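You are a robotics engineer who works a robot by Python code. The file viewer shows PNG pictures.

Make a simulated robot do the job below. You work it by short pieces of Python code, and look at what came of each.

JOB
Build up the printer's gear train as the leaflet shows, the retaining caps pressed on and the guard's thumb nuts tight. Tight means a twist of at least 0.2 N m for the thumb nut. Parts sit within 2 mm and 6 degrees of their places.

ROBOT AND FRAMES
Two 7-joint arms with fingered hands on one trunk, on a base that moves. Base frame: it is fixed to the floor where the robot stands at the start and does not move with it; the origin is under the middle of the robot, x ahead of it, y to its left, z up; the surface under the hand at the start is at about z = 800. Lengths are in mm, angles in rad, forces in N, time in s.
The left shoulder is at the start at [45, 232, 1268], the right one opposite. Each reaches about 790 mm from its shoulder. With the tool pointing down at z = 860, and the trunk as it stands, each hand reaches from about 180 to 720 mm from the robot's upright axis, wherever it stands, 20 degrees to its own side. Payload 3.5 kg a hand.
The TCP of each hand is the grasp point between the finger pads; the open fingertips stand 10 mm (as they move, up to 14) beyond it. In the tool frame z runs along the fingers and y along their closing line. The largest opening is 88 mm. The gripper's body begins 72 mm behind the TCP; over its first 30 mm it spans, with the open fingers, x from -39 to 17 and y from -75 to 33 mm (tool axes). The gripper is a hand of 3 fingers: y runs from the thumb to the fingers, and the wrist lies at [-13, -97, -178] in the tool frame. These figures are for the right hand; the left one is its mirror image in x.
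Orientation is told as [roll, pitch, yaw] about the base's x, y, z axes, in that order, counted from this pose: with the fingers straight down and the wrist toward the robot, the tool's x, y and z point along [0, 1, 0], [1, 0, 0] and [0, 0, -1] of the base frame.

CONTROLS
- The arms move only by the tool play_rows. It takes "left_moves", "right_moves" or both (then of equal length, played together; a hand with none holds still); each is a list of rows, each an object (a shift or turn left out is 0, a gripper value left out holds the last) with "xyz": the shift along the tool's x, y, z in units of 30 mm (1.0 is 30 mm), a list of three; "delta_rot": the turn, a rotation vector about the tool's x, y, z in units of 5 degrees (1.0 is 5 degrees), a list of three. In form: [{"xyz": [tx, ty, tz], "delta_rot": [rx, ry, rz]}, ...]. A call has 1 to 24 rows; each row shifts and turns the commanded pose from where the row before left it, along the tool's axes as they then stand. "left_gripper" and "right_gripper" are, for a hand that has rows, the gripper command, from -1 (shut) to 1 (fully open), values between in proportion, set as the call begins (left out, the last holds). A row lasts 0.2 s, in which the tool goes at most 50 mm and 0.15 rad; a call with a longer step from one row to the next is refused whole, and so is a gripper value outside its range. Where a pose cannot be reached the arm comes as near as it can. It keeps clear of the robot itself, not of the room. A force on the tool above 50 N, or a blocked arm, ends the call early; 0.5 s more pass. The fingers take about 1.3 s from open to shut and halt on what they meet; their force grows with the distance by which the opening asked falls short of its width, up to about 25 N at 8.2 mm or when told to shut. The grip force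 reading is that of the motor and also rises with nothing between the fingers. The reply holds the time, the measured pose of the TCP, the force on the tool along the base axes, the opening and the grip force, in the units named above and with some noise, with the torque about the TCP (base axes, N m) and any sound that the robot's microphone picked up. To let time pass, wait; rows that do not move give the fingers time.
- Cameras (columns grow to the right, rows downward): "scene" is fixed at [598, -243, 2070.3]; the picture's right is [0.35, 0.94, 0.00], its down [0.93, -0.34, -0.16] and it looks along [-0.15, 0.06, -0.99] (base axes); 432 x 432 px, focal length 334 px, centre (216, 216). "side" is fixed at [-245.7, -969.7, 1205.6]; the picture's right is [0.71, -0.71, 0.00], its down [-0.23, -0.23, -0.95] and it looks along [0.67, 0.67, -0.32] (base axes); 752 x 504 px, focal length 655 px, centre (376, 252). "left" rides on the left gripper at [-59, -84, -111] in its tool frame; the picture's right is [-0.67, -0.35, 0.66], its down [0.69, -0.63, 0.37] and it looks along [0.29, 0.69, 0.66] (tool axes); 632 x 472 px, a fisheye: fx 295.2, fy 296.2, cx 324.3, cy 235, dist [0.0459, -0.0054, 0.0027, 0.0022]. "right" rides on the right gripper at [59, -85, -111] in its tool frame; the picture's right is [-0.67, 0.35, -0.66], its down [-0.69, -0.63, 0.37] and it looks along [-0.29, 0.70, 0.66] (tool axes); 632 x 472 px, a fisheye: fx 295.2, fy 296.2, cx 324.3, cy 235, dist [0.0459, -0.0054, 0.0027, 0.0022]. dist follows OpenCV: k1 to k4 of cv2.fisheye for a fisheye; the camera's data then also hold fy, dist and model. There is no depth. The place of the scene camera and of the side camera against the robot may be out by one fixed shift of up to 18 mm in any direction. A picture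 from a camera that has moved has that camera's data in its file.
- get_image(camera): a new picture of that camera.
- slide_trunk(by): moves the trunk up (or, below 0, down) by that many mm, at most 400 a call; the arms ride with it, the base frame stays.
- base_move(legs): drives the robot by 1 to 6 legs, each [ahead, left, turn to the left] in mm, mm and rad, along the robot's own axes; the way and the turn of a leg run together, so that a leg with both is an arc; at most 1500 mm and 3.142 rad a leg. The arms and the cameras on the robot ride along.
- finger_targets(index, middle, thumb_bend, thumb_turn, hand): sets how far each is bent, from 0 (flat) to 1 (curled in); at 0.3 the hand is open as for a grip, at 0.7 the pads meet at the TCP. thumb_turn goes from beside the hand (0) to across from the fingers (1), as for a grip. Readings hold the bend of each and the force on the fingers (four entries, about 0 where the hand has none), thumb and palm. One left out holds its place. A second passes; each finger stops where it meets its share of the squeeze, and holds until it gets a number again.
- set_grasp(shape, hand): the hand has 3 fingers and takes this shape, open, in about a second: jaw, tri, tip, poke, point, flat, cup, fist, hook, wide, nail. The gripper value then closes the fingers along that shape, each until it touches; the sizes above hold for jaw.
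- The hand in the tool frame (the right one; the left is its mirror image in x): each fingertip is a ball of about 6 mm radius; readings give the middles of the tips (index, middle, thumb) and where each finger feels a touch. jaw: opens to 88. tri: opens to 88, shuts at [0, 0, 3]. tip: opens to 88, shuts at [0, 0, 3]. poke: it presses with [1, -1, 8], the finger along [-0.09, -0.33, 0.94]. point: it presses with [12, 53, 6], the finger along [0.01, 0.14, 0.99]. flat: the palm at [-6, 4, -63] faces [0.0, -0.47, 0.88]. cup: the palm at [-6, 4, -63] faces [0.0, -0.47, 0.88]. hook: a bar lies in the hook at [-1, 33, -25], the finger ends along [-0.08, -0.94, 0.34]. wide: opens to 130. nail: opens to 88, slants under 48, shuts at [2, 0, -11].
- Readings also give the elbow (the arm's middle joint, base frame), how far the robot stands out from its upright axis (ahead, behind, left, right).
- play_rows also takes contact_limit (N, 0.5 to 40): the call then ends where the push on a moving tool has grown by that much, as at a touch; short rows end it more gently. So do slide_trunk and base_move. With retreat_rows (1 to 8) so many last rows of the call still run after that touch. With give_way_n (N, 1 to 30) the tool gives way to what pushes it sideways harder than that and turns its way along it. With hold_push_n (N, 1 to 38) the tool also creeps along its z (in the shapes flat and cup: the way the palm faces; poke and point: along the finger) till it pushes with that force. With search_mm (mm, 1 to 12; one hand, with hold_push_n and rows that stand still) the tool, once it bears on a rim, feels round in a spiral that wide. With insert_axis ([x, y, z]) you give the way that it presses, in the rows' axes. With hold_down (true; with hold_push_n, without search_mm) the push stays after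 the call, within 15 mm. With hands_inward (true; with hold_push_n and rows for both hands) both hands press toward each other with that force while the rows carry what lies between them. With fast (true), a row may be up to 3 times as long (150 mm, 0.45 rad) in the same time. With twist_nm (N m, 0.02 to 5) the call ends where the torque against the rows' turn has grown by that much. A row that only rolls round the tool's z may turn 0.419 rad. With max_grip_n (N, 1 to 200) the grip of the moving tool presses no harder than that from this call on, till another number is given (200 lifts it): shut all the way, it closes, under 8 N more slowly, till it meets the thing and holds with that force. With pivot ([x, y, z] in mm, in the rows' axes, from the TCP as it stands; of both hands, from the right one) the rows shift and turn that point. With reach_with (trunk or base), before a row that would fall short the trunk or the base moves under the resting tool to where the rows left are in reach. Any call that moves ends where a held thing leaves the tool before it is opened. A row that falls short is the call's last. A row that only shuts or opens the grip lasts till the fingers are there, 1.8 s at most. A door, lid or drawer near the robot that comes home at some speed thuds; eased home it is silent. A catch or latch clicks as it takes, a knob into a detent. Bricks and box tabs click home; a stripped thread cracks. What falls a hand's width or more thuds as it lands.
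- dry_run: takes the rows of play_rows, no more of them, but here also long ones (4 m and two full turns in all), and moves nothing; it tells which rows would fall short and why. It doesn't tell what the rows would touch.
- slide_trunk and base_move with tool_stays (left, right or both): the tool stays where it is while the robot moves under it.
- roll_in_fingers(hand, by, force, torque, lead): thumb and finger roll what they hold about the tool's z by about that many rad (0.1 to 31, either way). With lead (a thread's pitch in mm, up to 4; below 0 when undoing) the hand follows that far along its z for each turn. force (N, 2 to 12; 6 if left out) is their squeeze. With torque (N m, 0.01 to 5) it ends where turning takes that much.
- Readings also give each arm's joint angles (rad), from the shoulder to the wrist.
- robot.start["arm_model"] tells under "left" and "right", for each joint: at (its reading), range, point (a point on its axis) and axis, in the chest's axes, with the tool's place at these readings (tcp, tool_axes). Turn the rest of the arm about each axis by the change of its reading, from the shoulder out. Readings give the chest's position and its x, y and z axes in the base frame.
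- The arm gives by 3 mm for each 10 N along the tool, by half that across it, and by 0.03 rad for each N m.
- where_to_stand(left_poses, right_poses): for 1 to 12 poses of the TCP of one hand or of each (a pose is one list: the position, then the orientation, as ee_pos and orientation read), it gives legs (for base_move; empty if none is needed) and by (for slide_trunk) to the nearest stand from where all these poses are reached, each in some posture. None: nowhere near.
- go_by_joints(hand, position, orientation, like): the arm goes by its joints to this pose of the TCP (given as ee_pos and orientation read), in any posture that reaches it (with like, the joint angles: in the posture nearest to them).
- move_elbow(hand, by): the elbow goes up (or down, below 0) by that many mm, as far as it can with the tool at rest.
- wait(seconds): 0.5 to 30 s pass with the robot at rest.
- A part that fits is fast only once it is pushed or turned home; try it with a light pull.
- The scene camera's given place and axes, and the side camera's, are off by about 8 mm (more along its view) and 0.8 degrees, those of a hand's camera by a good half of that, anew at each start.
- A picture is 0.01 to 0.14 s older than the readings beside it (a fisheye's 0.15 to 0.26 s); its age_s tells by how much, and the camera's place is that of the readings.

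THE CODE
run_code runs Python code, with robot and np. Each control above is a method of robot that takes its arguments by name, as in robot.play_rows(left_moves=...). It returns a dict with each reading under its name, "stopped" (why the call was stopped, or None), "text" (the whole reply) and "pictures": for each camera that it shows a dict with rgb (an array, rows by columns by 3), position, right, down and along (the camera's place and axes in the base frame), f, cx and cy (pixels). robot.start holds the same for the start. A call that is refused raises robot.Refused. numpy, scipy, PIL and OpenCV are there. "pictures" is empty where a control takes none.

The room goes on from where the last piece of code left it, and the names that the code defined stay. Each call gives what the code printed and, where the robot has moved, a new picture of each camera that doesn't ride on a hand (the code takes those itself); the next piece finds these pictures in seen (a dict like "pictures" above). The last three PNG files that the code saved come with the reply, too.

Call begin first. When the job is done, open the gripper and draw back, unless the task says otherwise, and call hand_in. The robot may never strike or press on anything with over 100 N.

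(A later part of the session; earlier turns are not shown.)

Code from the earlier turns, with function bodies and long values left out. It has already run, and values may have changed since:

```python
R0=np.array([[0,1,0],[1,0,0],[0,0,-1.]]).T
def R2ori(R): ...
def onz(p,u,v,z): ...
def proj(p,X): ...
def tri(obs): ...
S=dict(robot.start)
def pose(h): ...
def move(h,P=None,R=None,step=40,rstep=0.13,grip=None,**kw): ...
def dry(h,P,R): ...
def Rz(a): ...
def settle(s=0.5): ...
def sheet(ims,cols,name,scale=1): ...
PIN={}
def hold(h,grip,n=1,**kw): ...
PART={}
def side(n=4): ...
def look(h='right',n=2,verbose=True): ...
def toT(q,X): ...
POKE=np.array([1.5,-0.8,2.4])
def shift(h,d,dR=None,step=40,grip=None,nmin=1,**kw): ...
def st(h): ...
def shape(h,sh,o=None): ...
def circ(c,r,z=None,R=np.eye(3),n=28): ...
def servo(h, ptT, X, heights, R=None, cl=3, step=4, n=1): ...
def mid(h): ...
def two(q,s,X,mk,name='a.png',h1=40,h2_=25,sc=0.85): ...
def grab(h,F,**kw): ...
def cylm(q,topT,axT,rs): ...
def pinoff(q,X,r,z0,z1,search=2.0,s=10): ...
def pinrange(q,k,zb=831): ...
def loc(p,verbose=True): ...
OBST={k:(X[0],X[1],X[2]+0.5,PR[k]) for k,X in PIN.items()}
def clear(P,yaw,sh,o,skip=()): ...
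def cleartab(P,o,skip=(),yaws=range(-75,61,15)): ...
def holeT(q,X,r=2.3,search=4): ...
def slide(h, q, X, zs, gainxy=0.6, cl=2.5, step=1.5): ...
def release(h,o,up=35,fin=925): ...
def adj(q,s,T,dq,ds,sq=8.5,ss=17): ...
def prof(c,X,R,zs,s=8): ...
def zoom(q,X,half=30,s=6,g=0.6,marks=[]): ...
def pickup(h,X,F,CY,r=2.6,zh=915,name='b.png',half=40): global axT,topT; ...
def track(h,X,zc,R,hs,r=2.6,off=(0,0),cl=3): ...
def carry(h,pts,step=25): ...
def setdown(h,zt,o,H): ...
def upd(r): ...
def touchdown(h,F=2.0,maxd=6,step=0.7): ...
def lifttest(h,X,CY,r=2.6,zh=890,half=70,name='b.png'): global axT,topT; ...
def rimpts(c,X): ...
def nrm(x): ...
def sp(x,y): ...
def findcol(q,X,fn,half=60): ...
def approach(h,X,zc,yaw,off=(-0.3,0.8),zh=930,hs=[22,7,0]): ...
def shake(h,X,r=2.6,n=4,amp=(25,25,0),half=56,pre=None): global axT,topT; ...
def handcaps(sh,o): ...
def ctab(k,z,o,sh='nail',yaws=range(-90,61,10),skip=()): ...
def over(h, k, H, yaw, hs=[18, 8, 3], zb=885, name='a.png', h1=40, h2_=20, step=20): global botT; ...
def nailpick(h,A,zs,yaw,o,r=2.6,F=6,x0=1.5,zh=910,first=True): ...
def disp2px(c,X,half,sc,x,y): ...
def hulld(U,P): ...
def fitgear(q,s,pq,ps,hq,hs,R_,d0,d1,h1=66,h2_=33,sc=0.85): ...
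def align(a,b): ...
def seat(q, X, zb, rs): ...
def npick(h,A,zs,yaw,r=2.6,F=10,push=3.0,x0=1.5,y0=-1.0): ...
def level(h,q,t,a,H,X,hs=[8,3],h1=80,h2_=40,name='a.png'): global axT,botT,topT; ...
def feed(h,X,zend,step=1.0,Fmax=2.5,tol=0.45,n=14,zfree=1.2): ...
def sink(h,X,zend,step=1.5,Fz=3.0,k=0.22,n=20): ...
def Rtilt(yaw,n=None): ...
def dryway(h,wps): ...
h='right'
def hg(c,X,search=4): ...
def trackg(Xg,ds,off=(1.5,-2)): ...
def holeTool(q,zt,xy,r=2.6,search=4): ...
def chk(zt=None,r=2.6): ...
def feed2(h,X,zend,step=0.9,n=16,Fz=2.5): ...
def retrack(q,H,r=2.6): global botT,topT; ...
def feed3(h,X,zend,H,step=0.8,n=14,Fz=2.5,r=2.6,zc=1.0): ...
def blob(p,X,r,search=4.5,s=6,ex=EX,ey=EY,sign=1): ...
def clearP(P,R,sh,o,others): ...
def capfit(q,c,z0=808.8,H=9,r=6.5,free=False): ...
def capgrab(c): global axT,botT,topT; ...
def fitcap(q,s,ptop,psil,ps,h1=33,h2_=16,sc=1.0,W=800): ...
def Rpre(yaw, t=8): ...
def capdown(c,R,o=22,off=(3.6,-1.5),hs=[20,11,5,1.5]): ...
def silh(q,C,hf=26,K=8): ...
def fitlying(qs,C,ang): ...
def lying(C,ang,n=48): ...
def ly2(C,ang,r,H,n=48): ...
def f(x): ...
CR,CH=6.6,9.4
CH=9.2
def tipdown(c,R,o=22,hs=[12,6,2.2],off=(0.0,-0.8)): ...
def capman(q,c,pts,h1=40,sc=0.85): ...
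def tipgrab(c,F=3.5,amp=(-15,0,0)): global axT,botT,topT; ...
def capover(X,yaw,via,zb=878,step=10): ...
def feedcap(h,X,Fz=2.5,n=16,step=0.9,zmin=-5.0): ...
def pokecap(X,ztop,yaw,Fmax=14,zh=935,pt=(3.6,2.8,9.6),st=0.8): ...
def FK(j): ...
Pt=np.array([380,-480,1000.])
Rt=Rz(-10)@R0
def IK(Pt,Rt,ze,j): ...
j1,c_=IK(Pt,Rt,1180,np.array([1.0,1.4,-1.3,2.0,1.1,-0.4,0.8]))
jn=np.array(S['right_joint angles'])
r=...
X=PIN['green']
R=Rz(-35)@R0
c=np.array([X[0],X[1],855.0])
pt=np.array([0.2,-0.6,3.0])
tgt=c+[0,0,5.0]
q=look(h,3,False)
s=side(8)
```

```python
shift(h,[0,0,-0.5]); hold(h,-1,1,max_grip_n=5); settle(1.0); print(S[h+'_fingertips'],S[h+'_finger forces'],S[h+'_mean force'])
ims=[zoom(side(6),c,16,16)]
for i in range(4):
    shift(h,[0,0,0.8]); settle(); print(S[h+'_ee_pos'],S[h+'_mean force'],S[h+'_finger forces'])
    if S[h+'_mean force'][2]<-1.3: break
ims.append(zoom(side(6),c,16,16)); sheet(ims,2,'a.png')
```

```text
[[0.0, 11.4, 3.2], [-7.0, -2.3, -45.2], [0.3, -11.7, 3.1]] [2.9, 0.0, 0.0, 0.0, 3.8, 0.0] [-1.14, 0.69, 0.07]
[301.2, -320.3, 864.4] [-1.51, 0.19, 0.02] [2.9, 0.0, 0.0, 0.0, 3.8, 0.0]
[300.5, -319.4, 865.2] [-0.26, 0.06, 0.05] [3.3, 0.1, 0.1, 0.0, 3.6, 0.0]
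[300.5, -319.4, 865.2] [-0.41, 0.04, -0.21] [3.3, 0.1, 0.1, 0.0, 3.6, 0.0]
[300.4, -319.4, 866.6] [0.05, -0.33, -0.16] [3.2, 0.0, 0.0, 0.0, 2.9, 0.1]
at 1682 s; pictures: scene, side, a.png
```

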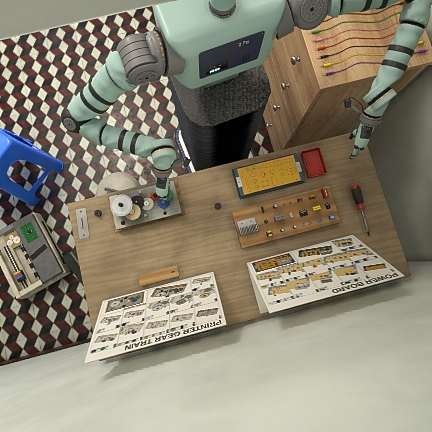

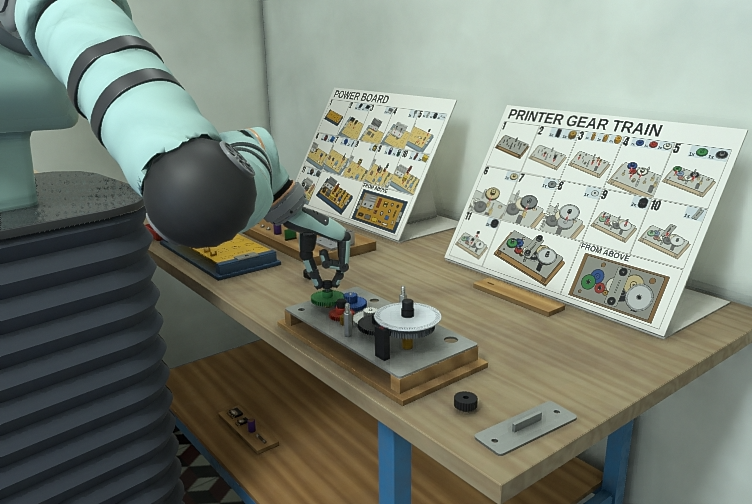

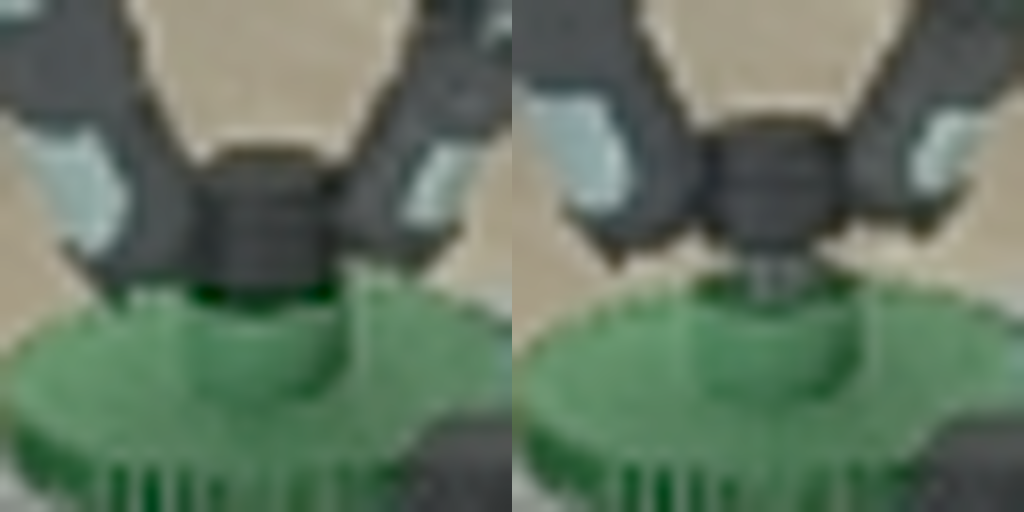

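```python
shift(h,[0,0,-2.0],step=1); hold(h,-1,1,max_grip_n=10); settle(); print(S[h+'_finger forces'],S[h+'_mean force'])
sn=False
for i in range(14):
    f=np.array(S[h+'_mean force']); d=np.clip(0.15*f[:2],-0.4,0.4) if np.hypot(*f[:2])>0.8 else [0,0]
    r=shift(h,[*d,-0.7]); r2=settle(); sn='snap' in r['text']+r2['text']; print(S[h+'_ee_pos'],S[h+'_mean force'],S[h+'_finger forces'],S[h+'_touch'])
    if sn or S[h+'_mean force'][2]>9 or S[h+'_finger forces'][0]<1: break
q=look(h,2,False); s=side(6); two(q,s,c,[],'a.png',40,16,0.7)
```

```text
[4.5, 0.0, 0.0, 0.1, 4.4, 0.1] [0.13, -0.01, -0.44]
[301.8, -319.5, 863.8] [-1.53, -0.72, 1.03] [4.7, 0.1, 0.0, 0.0, 5.2, 0.0] [[0.3, 6.9, 2.9], None, [-0.4, -7.5, 1.8]]
[301.2, -319.3, 864.2] [-0.46, -0.16, 0.34] [4.7, 0.0, 0.0, 0.0, 4.9, 0.1] [[1.0, 7.5, 3.4], None, [0.0, -6.8, 2.4]]
[301.1, -319.8, 863.0] [-0.77, -0.04, 0.26] [5.5, 0.1, 0.0, 0.1, 6.1, 0.1] [[1.5, 7.2, 2.4], None, [-0.4, -6.4, 2.2]]
[301.2, -319.9, 863.0] [-0.34, -0.05, 0.64] [5.4, 0.0, 0.1, 0.0, 6.4, 0.0] [[1.4, 8.0, 2.5], None, [-0.2, -6.0, 1.2]]
[300.9, -319.8, 861.8] [-1.19, 0.89, 0.59] [5.3, 0.0, 0.0, 0.0, 6.6, 0.1] [[1.1, 6.7, 2.9], None, [-0.4, -6.0, 2.1]]
[300.3, -320.3, 861.2] [-0.57, -0.47, 1.63] [9.1, 0.0, 0.0, 0.0, 8.9, 0.1] [[1.6, 6.6, 3.8], None, [0.3, -6.2, 2.1]]
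[300.3, -320.1, 861.0] [-0.03, -0.37, 1.2] [9.7, 0.0, 0.1, 0.0, 9.9, 0.0] [[1.2, 6.8, 3.4], None, [0.5, -6.8, 2.5]]
[301.1, -320.7, 860.4] [-0.76, 0.81, 2.49] [9.3, 0.0, 0.1, 0.0, 10.5, 0.0] [[0.8, 6.3, 3.0], None, [0.1, -6.4, 1.9]]
[300.8, -320.7, 859.8] [0.12, -0.01, 4.83] [10.3, 0.0, 0.0, 0.0, 10.2, 0.0] [[0.1, 7.6, 3.2], None, [0.4, -6.4, 2.2]]
[301.6, -319.1, 859.9] [-1.36, -0.61, 4.9] [9.8, 0.0, 0.1, 0.1, 10.4, 0.0] [[1.3, 7.0, 3.0], None, [0.3, -6.0, 2.1]]
[301.6, -319.1, 859.9] [-1.34, -0.14, 5.08] [9.8, 0.0, 0.1, 0.0, 10.5, 0.0] [[0.9, 7.5, 3.3], None, [0.1, -6.3, 1.7]]
[300.4, -319.8, 858.3] [-0.84, -1.46, 7.36] [11.1, 0.0, 0.0, 0.1, 10.6, 0.0] [[1.1, 7.0, 3.4], None, [0.0, -6.0, 1.7]]
[300.3, -320.0, 858.0] [0.0, -1.08, 7.87] [11.1, 0.0, 0.0, 0.0, 10.4, 0.1] [[1.1, 7.3, 2.7], None, [0.0, -6.2, 1.3]]
[300.8, -319.3, 857.4] [0.64, -0.59, 8.05] [10.4, 0.1, 0.0, 0.0, 9.5, 0.0] [[0.7, 7.4, 2.5], None, [-0.2, -5.7, 2.1]]
at 1697 s; pictures: scene, side, a.png
```

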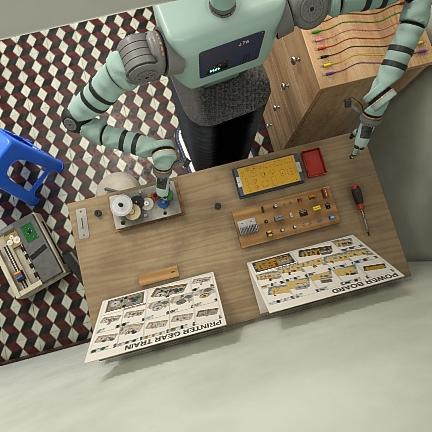

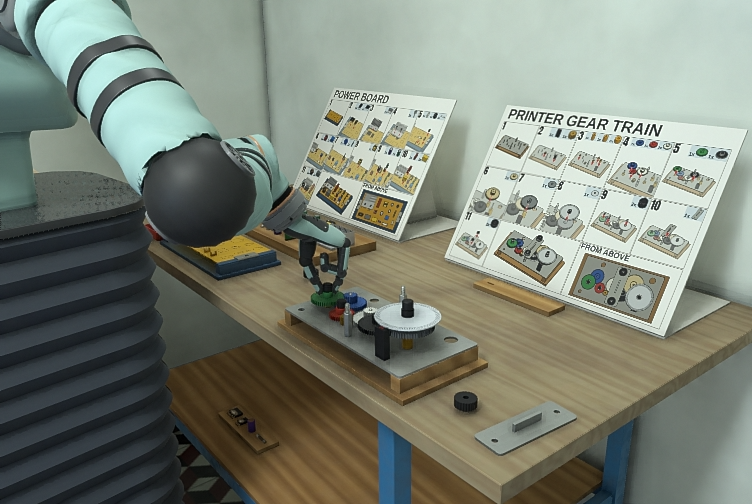

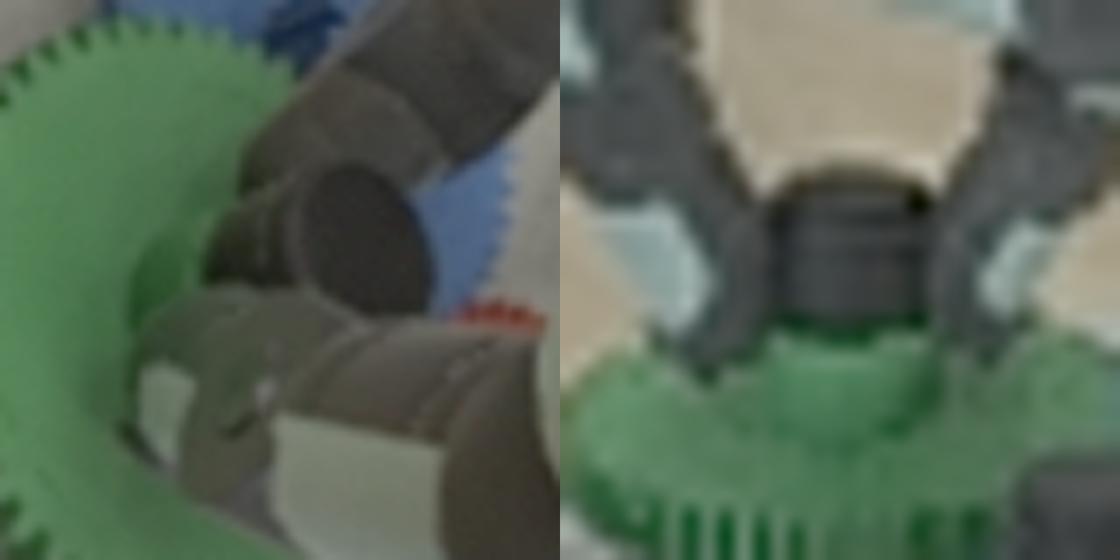

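```python
q=release(h,24,up=45,fin=None); shape(h,'poke')
FD=np.array([-0.09,-0.33,0.94]); FD/=np.linalg.norm(FD)
def Rpoke(yaw): R=Rz(yaw)@R0; return align(R@FD,[0,0,-1])@R
def pokego(X,ztop,yaw,zh=905):
    R=Rpoke(yaw); T=np.array([X[0],X[1],ztop]); tips=np.mean([settle()[h+'_fingertips'][0] for i in range(1)],0); pt=np.array(POKE)+6.2*FD
    P,_=pose(h)
    if np.linalg.norm(P[:2]-T[:2])>15:
        move(h,[P[0],P[1],max(zh,P[2])],step=20); move(h,[*(T-R@pt)[:2],zh],R,step=20,rstep=0.08)
    move(h,T-R@pt+[0,0,22],R,step=12,rstep=0.08)
    q=servo(h,pt,T,[12,5,2],R,cl=3.5); q=look(h,2,False); s=side(8); two(q,s,T,[T,circ(T,6.5)],'a.png',40,16,0.8); print(S[h+'_elbow'],S[h+'_fingertips'][0]); return q,s
print(dry(h,[289,-360,862],Rpoke(-25)).split('\n')[0])
q,s=pokego(PIN['red'],854.8,-25)
```

```text
released 26.0 [-0.3, -0.11, -0.1]
every row is in reach
  at [ 0.41 -0.52 11.23] d [-0.95  0.51 -0.06] F [0.2, 0.06, -0.27]
  at [-0.07  0.47  5.78] d [-1.02  0.17  0.37] F [0.07, -0.07, 0.19]
  at [-0.42  0.31  1.57] d [-0.77  0.02 -0.06] F [0.49, -0.04, -0.02]
[-29.6, -512.2, 1127.8] [2.1, 1.1, 2.0]
at 1713 s; pictures: scene, side, a.png
```

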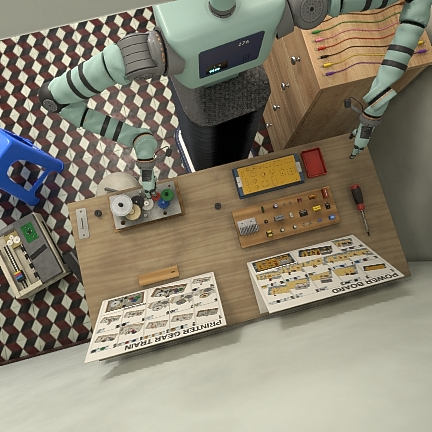

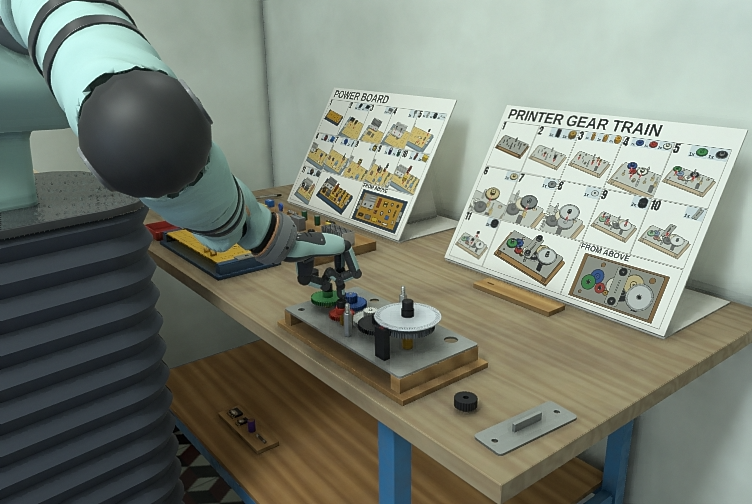

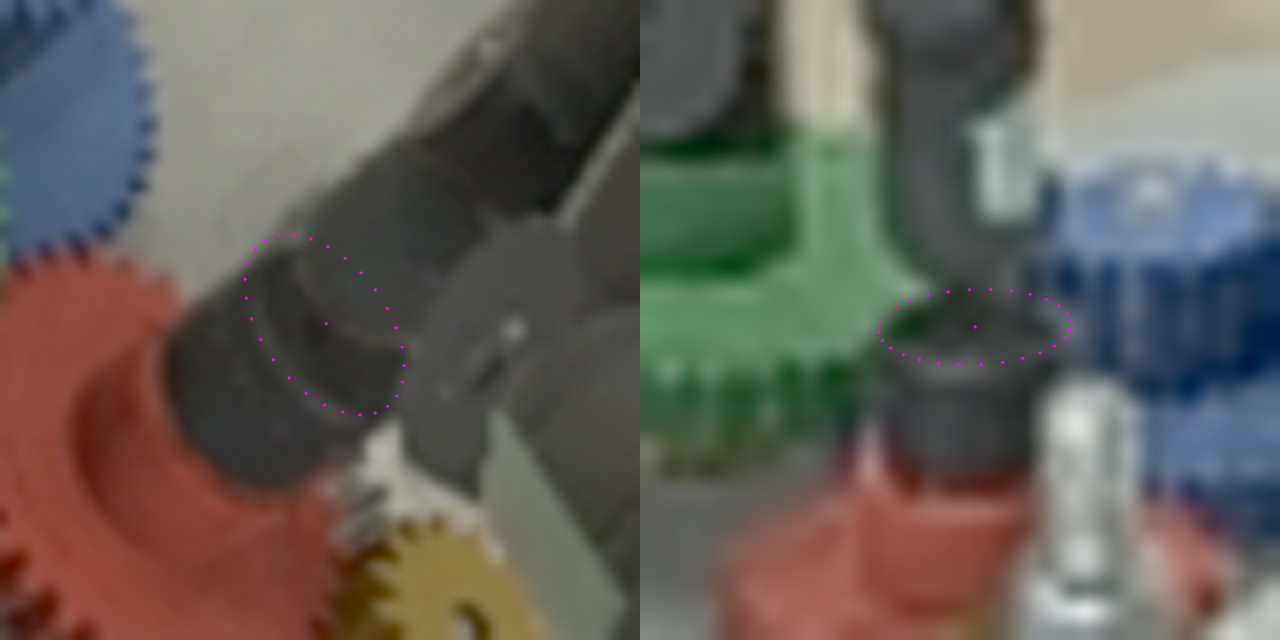

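```python
def pokepress(T,Fmax=30,st=0.9,n=24):
    fm=0; sn=False; ims=[]; f=np.zeros(3)
    for i in range(n):
        d=np.clip(0.12*f[:2],-0.4,0.4) if np.hypot(*f[:2])>0.8 else [0,0]
        r=shift(h,[*d,-st],step=st/2); r2=settle(); f=np.array(S[h+'_mean force']); sn='snap' in r['text']+r2['text']
        print('  ',S[h+'_ee_pos'],f,S[h+'_touch'][0] if S[h+'_touch'] else None)
        if f[2]>3 and len(ims)==0: ims.append(zoom(side(6),T,16,16,marks=[T]))
        if sn or f[2]>Fmax or np.hypot(f[0],f[1])>7 or f[2]<fm-7: break
        fm=max(fm,f[2])
    ims.append(zoom(side(6),T,16,16,marks=[T])); q=look(h,2,False); ims.append(zoom(q,T,32,8,marks=[T]))
    shift(h,[0,0,30],step=5); sheet(ims,3,'a.png'); return sn
X=PIN['red']; print(pokepress(np.array([X[0],X[1],854.5])))
```

```text
[289.1, -361.8, 864.0] [ 0.01 -0.15  0.29] None
   [289.2, -361.4, 863.0] [ 0.2   0.11 -0.09] None
   [288.9, -362.1, 863.9] [-0.17 -0.19  0.06] None
   [290.1, -362.4, 861.4] [ 0.1  -0.12  1.15] [-0.4, 0.1, 6.9]
   [289.1, -360.9, 861.7] [-0.53 -0.07  3.42] [-0.3, 0.4, 8.0]
   [289.4, -361.9, 862.5] [-0.55 -0.77  5.75] [-0.8, 2.1, 7.6]
   [290.2, -362.6, 862.9] [ 0.76 -0.24  8.21] [-0.8, 2.5, 7.2]
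   >> heard: snap at 1722.3
   [290.6, -363.1, 860.6] [ 1.86 -3.62 11.32] [0.7, 0.6, 8.1]
True
at 1725 s; pictures: scene, side, a.png
```

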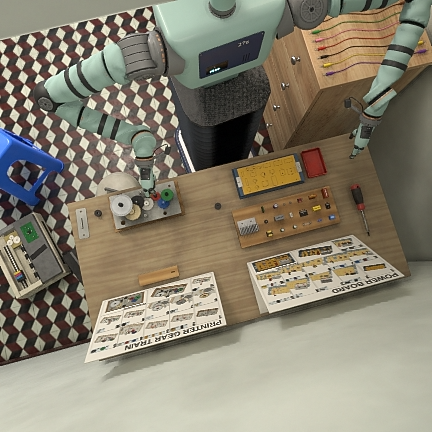

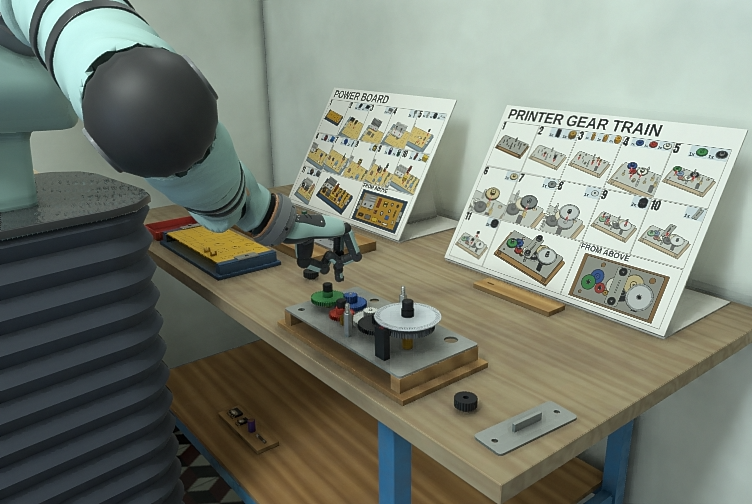

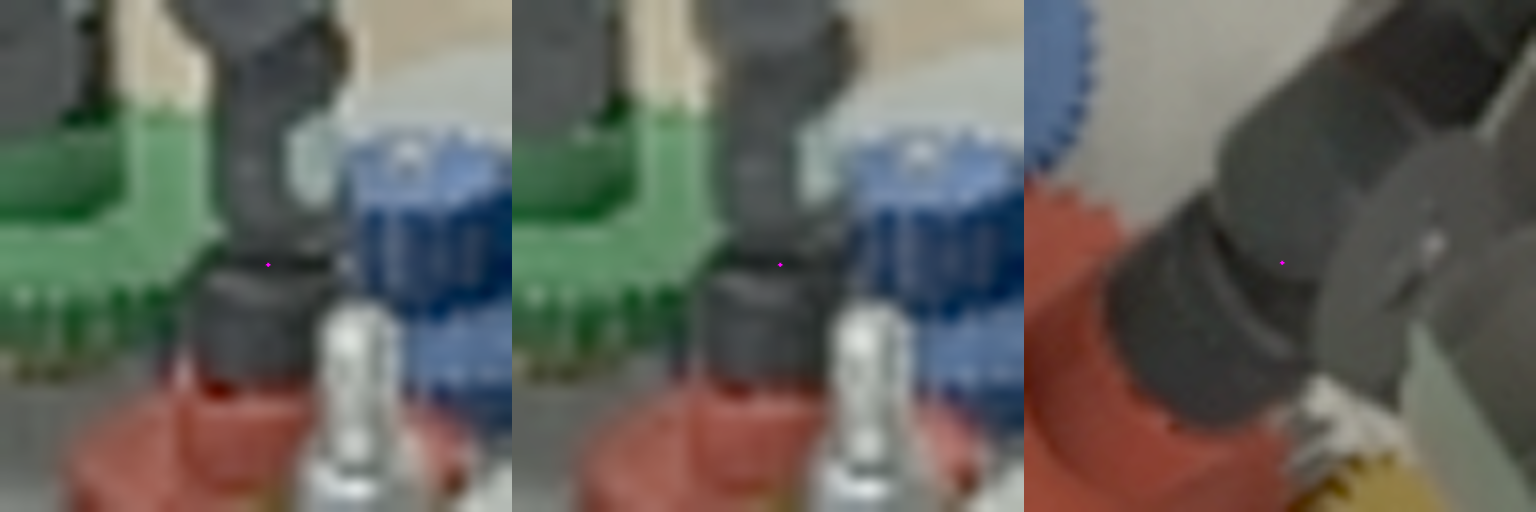

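```python
X=PIN['green']; print(dry(h,[300,-319,870],Rpoke(-25)).split('\n')[0])
q,s=pokego(X,863.8,-25,zh=900)
from shutil import copy; copy('a.png','b.png')
print(pokepress(np.array([X[0],X[1],863.5]),Fmax=20))
```

```text
every row is in reach
  at [-0.57  0.24 11.85] d [-0.5   0.49 -0.44] F [0.24, 0.02, -0.02]
  at [1.01 0.25 5.39] d [-0.5   0.26  0.04] F [0.07, -0.02, 0.16]
  at [ 0.14 -0.3   1.11] d [-0.49  0.74 -0.22] F [-0.07, -0.19, 0.13]
[-15.9, -498.5, 1091.0] [3.0, -3.3, 0.4]
   [299.6, -321.3, 873.2] [ 0.08  0.41 -0.16] None
   [301.1, -320.9, 873.5] [-0.03  0.59  0.24] None
   [299.7, -321.3, 871.8] [-0.48  0.24  0.87] [0.5, -3.3, 7.6]
   [300.9, -321.8, 870.9] [-0.24 -0.21  1.19] [1.1, 1.6, 9.1]
   [300.1, -321.1, 870.5] [ 1.35 -0.39  2.65] [1.4, 0.3, 6.9]
   [300.3, -321.1, 870.7] [ 1.39 -1.57  4.36] [1.1, 0.9, 8.3]
   [301.3, -321.4, 870.5] [ 3.06 -1.74  6.08] [0.6, 2.1, 8.2]
   >> heard: snap at 1742.4
   [302.1, -322.1, 870.1] [ 5.09 -3.53  8.58] [0.2, 0.4, 7.6]
True
at 1745 s; pictures: scene, side, b.png, a.png
```

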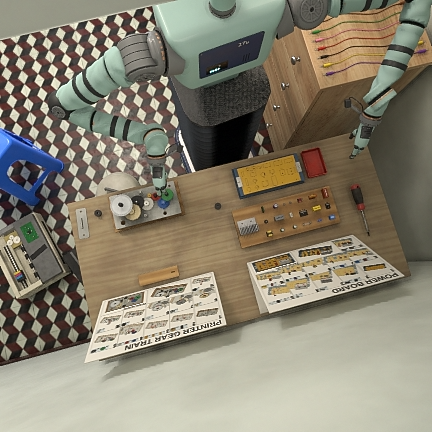

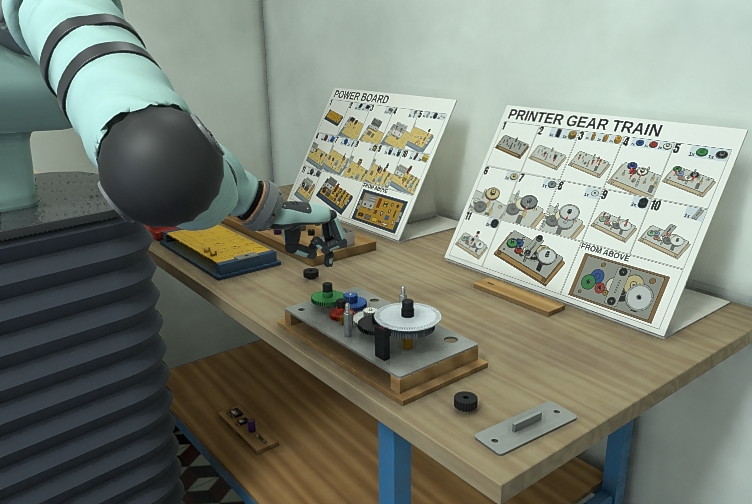

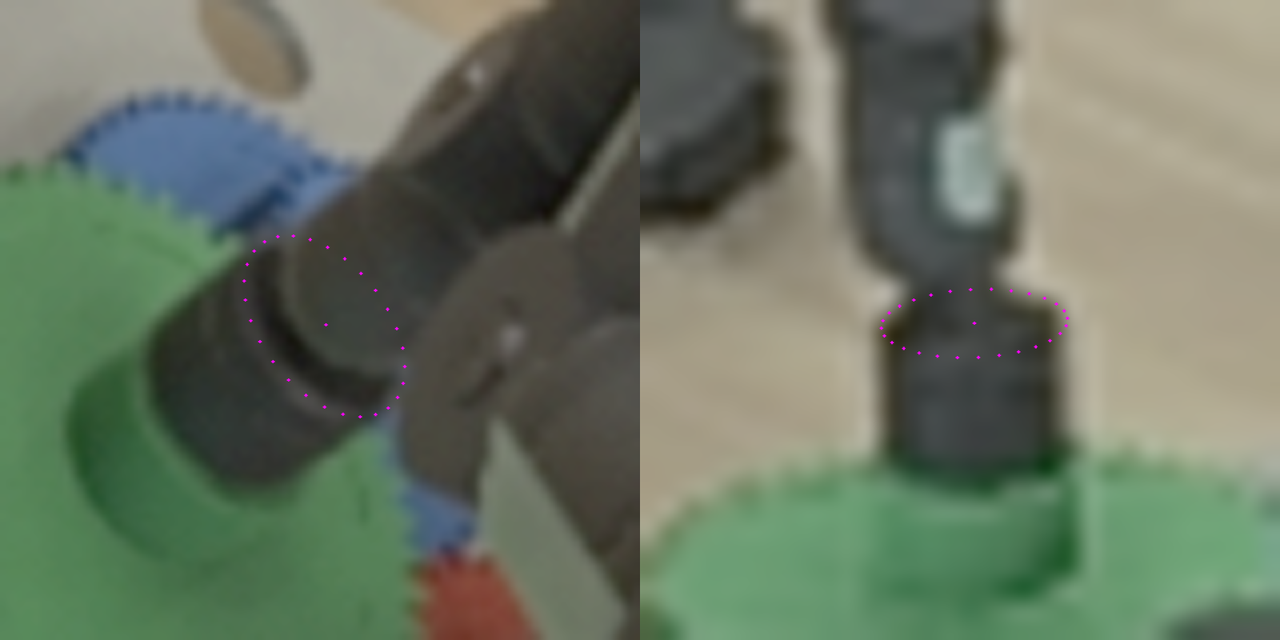

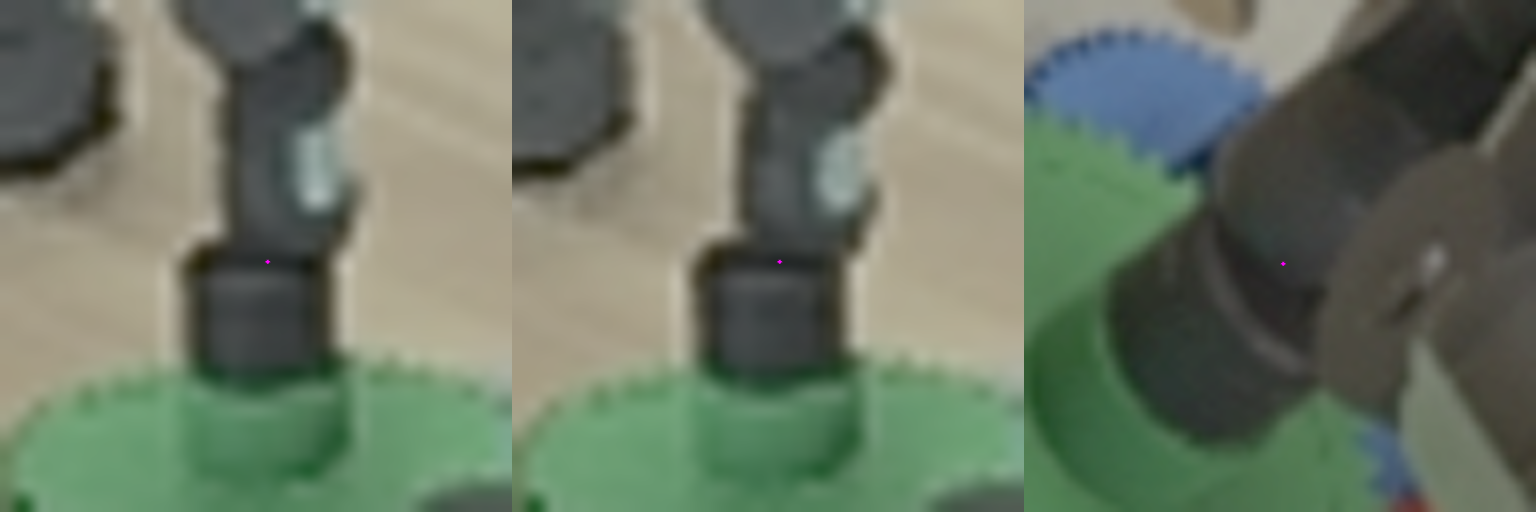

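```python
X=PIN['grey']; print(dryway(h,[([300,-330,925],Rpoke(-25)),([284,-486,925],Rpoke(-25)),([284,-486,897],Rpoke(-25))]).split('\n')[0])
q,s=pokego(X,891.8,-25,zh=925); print(S['right_joint angles'])
copy('a.png','b.png')
print(pokepress(np.array([X[0],X[1],891.5]),Fmax=18))
```

```text
every row is in reach
  at [ 0.76 -0.89 12.34] d [-0.89  0.16 -0.09] F [-0.24, -0.24, 0.26]
  at [-0.92 -1.24  4.36] d [-1.16  0.22  0.28] F [-0.09, -0.1, 0.01]
  at [-0.01  0.98  2.51] d [-1.08 -0.13 -0.13] F [0.38, 0.25, 0.22]
[-110.5, -505.8, 1173.6] [1.9, -0.9, 1.8]
[-0.785, 1.162, 0.086, 2.176, -0.035, -0.707, 1.801]
   [284.3, -485.9, 902.8] [-0.03  0.24 -0.26] None
   [283.9, -486.5, 900.5] [-0.16  0.22 -0.05] None
   [284.3, -486.9, 900.3] [ 0.18  0.25 -0.42] None
   [284.4, -486.7, 900.0] [ 0.45 -0.2   1.1 ] [-0.5, 0.8, 7.8]
   [284.8, -486.9, 899.0] [ 0.17 -0.41  2.41] [-0.3, -1.1, 6.9]
   [284.5, -486.3, 898.8] [-1.09  0.43  2.59] [0.2, -0.1, 7.5]
   [283.9, -485.8, 899.1] [-0.61 -0.22  5.87] [-1.5, 2.0, 7.9]
   [284.2, -485.9, 899.3] [-0.17 -0.57  5.94] [-1.9, 2.7, 8.1]
   [285.6, -486.1, 899.2] [ 1.85 -3.63  9.07] [-2.0, 2.0, 8.1]
   >> heard: snap at 1766.7
   [287.0, -486.1, 900.5] [ 5.07 -2.35 13.5 ] [-0.3, -3.9, 6.9]
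True
at 1769 s; pictures: scene, side, b.png, a.png
```

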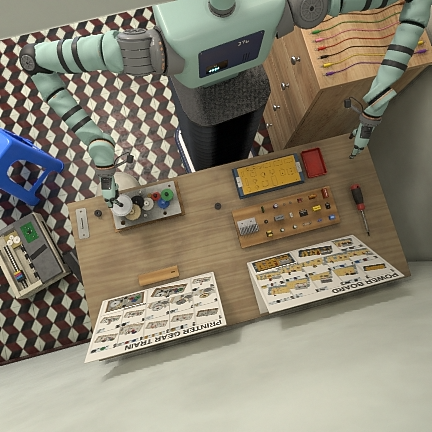

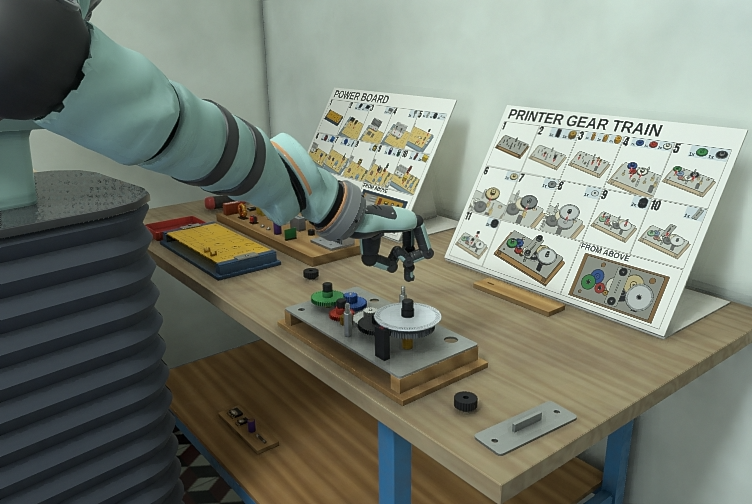

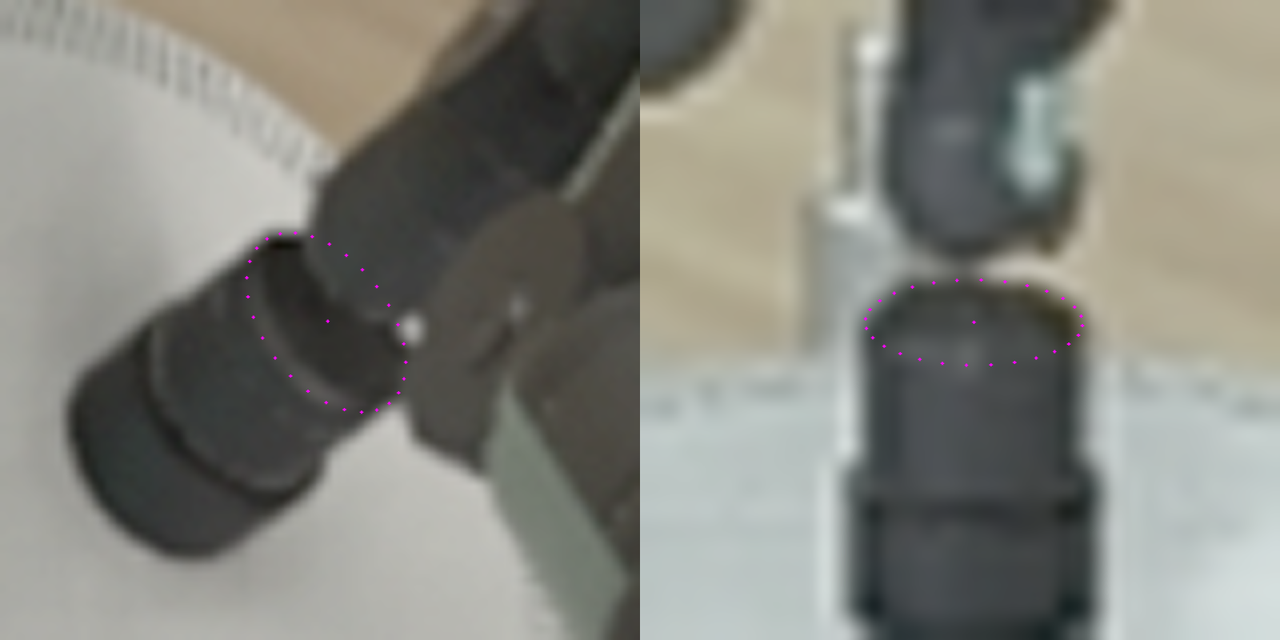

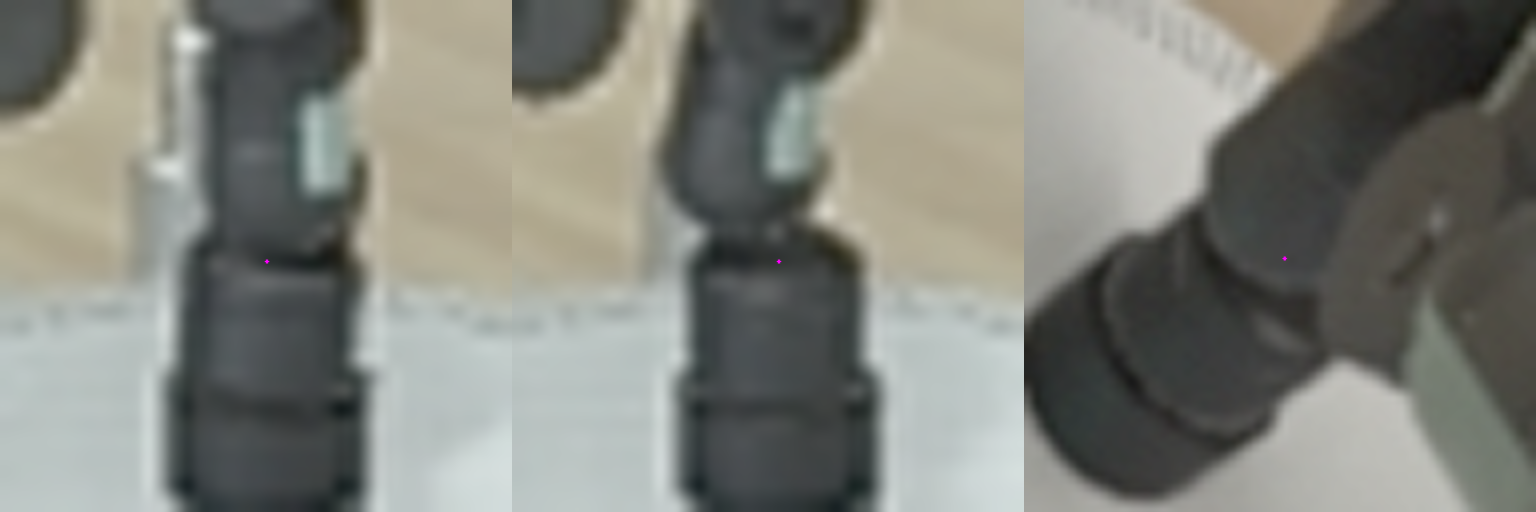

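```python
OBST['greyC']=(X[0],X[1],892,7)
G0=(PART['gF']+PART['gN'])/2; PM=(PIN['postN']+PIN['postF'])/2; print(G0,PM)
move(h,[290,-560,935],Rz(-25)@R0,step=15,rstep=0.08); print(S['right_elbow'],S['right_joint angles'])
for yw in(-100.6,79.4):
    print(yw,dryway(h,[([G0[0],G0[1],900],Rz(yw)@R0),([G0[0],G0[1],812],Rz(yw)@R0),([G0[0],G0[1],920],Rz(yw)@R0),([PM[0],PM[1],920],Rz(yw+3.7)@R0),([PM[0],PM[1],870],Rz(yw+3.7)@R0)]).split('\n')[0])
move(h,[G0[0]+10,G0[1]-10,885],Rz(-25)@R0,step=15); q=look(h,3); s=side(8); qg1=q
two(q,s,G0,[PART['gF'],PART['gN']],'a.png',133,66,1.0); print(S['right_elbow'],S['right_joint angles'])
```

```text
[ 278.48 -661.05  803.88] [ 302.59 -413.16  873.28]
[-18.0, -533.0, 1305.0] [-1.182, 1.703, 0.48, 1.95, 0.74, -0.496, 1.511]
-100.6 every row is in reach
79.4 right hand would fall short: row 5, 6, 7, 8, 9, 10, 13 (row 5: the arm is stretched; short by 21.0 mm and 0.017 rad; another posture of the arm reaches the last pose; with reach_with the robot looks for a place from which the rows are in reach)
loc n 7 [] pins [] [] d [ 0.08  0.22  0.4   0.2  -0.62  0.28]
  tcp vis [ 287.81 -669.68  886.97] [  0.17  -0.01 -24.84] read [ 287.4 -669.4  886.7]
[38.5, -540.7, 1284.4] [-0.115, 1.792, -0.833, 1.496, 0.883, 0.009, 1.168]
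at 1773 s; pictures: scene, side, a.png
```

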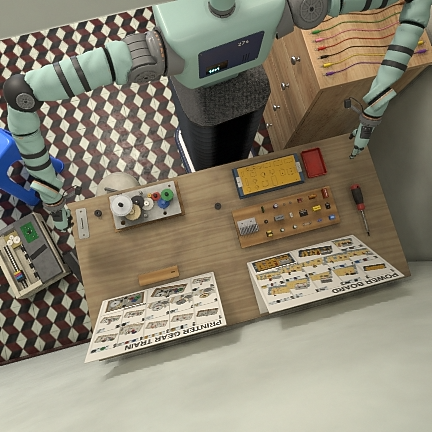

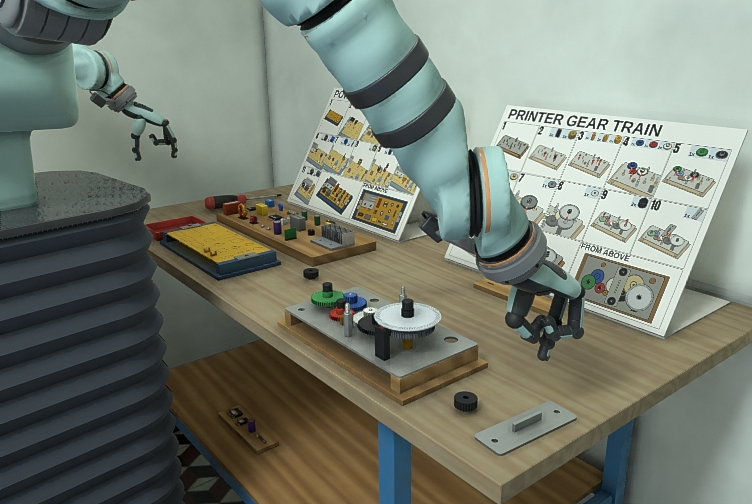

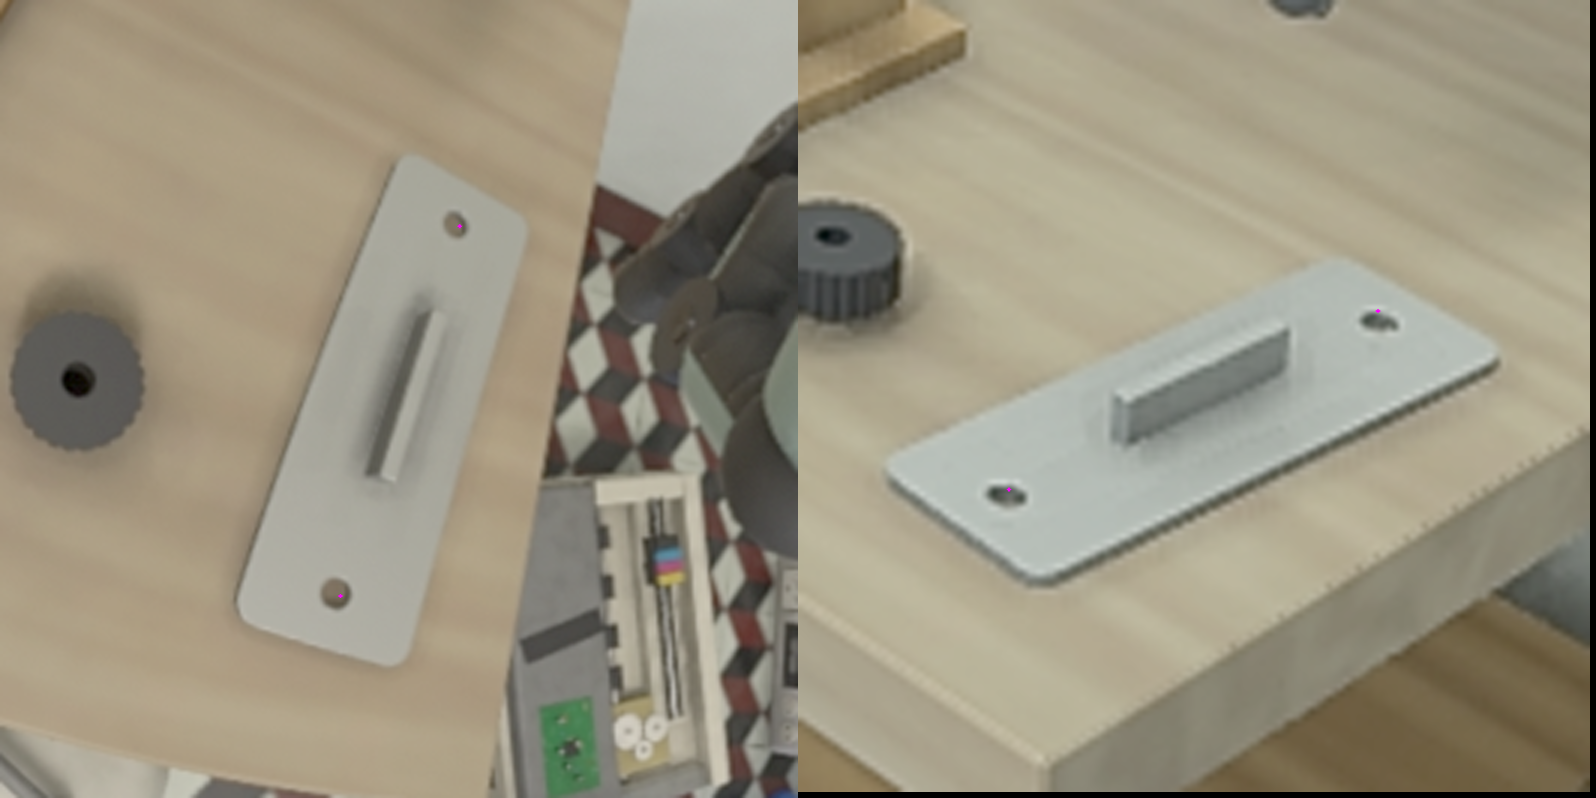

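```python
def px(c,X,half,k,x,y): return (np.array([x,y])+0.5)/k-0.5+np.round(proj(c,X))-half
def t2(a,b): X,e=tri([(q,*px(q,G0,133,3,*a)),(s,*px(s,G0,66,6,b[0]-798,b[1]))]); print(X,e); return X
gF=t2((455,224),(1378,321)); gN=t2((335,594),(1006,495))
r1=t2((378,476),(1113,395)); r2=t2((396,479),(1128,402)); r3=t2((443,313),(1291,328)); r4=t2((425,310),(1277,322))
print('base',onz(s,*px(s,G0,66,6,1128-798,443),802.4))
for z in(802.4,): 
    gF=onz(q,*px(q,G0,133,3,455,224),z); gN=onz(q,*px(q,G0,133,3,335,594),z); print(gF,gN,np.linalg.norm(gF-gN),np.degrees(np.arctan2(*(gF-gN)[1::-1])))
print(np.linalg.norm(PIN['postF']-PIN['postN']),np.degrees(np.arctan2(*(PIN['postF']-PIN['postN'])[1::-1])))
for a in[(236,600),(400,665),(527,225),(405,152)]: print(onz(q,*px(q,G0,133,3,*a),802.4))
```

```text
[ 324.74 -669.4   801.69] [array([-0.2,  0.1]), array([ 0.1, -0.1])]
[ 233.44 -652.    801.86] [array([ 0., -0.]), array([-0.,  0.])]
[ 259.71 -655.3   810.54] [array([ 0., -0.]), array([-0.,  0.])]
[ 259.43 -658.95  811.09] [array([-0.5,  0.3]), array([ 0.4, -0.1])]
[ 299.16 -665.98  810.31] [array([ 0.3, -0.2]), array([-0.2,  0.1])]
[ 299.51 -662.29  809.43] [array([ 1. , -0.7]), array([-0.7,  0.4])]
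base [ 259.89 -658.76  802.4 ]
[ 324.58 -669.2   802.4 ] [ 233.44 -651.77  802.4 ] 92.79316961462324 -10.828294499367432
92.53413054369703 -6.8651552967681475
[ 229.38 -630.63  802.4 ]
[ 219.21 -668.25  802.4 ]
[ 330.68 -689.89  802.4 ]
[ 338.73 -652.53  802.4 ]
at 1773 s; pictures: none, as the robot has not moved
```

```python
G0=(gF+gN)/2; yg=np.degrees(np.arctan2(*(gF-gN)[1::-1]))-90; R=Rz(yg)@R0
shape(h,'jaw',20); print(S[h+'_fingertips'])
move(h,[G0[0],G0[1],870],R,step=12,rstep=0.1); print(S['right_elbow'],S['right_joint angles'])
def gmarks(N,F):
    u=(F-N)/np.linalg.norm(F-N); w=np.cross([0,0,1],u); w/=np.linalg.norm(w); n=np.cross(u,w); M=(N+F)/2; Rg_=np.stack([u,w,n],1)
    pts=[M+Rg_@[a,b,0] for a in(-60,-40,-20,0,20,40,60) for b in(-20,20)]+[M+Rg_@[a,b,8] for a in(-20,-10,0,10,20) for b in(-2,2)]
    return [np.array(pts),circ(N,3.2,R=Rg_,n=8),circ(F,3.2,R=Rg_,n=8)]
pt=np.array([-0.7,-0.3,3.0]); tgt=G0+[0,0,6.6]
move(h,tgt-R@pt+[0,0,32],R,step=12)
q=servo(h,pt,tgt,[18,8,3],R,cl=3.5); q=look(h,2,False); s=side(6)
two(q,s,G0,gmarks(gN,gF),'a.png',133,66,0.9)
```

```text
[[4.5, 15.2, 3.3], [-9.6, 16.0, 3.5], [-0.2, -17.7, 2.2]]
[26.3, -535.4, 1171.3] [-0.129, 1.365, -0.25, 1.559, 1.187, -1.611, 2.459]
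  at [-0.37 -0.8  17.14] d [0. 0. 0.] F [-0.07, 0.28, -0.3]
  at [-0.15  0.15  9.13] d [0. 0. 0.] F [0.36, -0.11, -0.09]
  at [0.26 0.38 1.04] d [0. 0. 0.] F [0.09, 0.45, 0.0]
at 1788 s; pictures: scene, side, a.png
```

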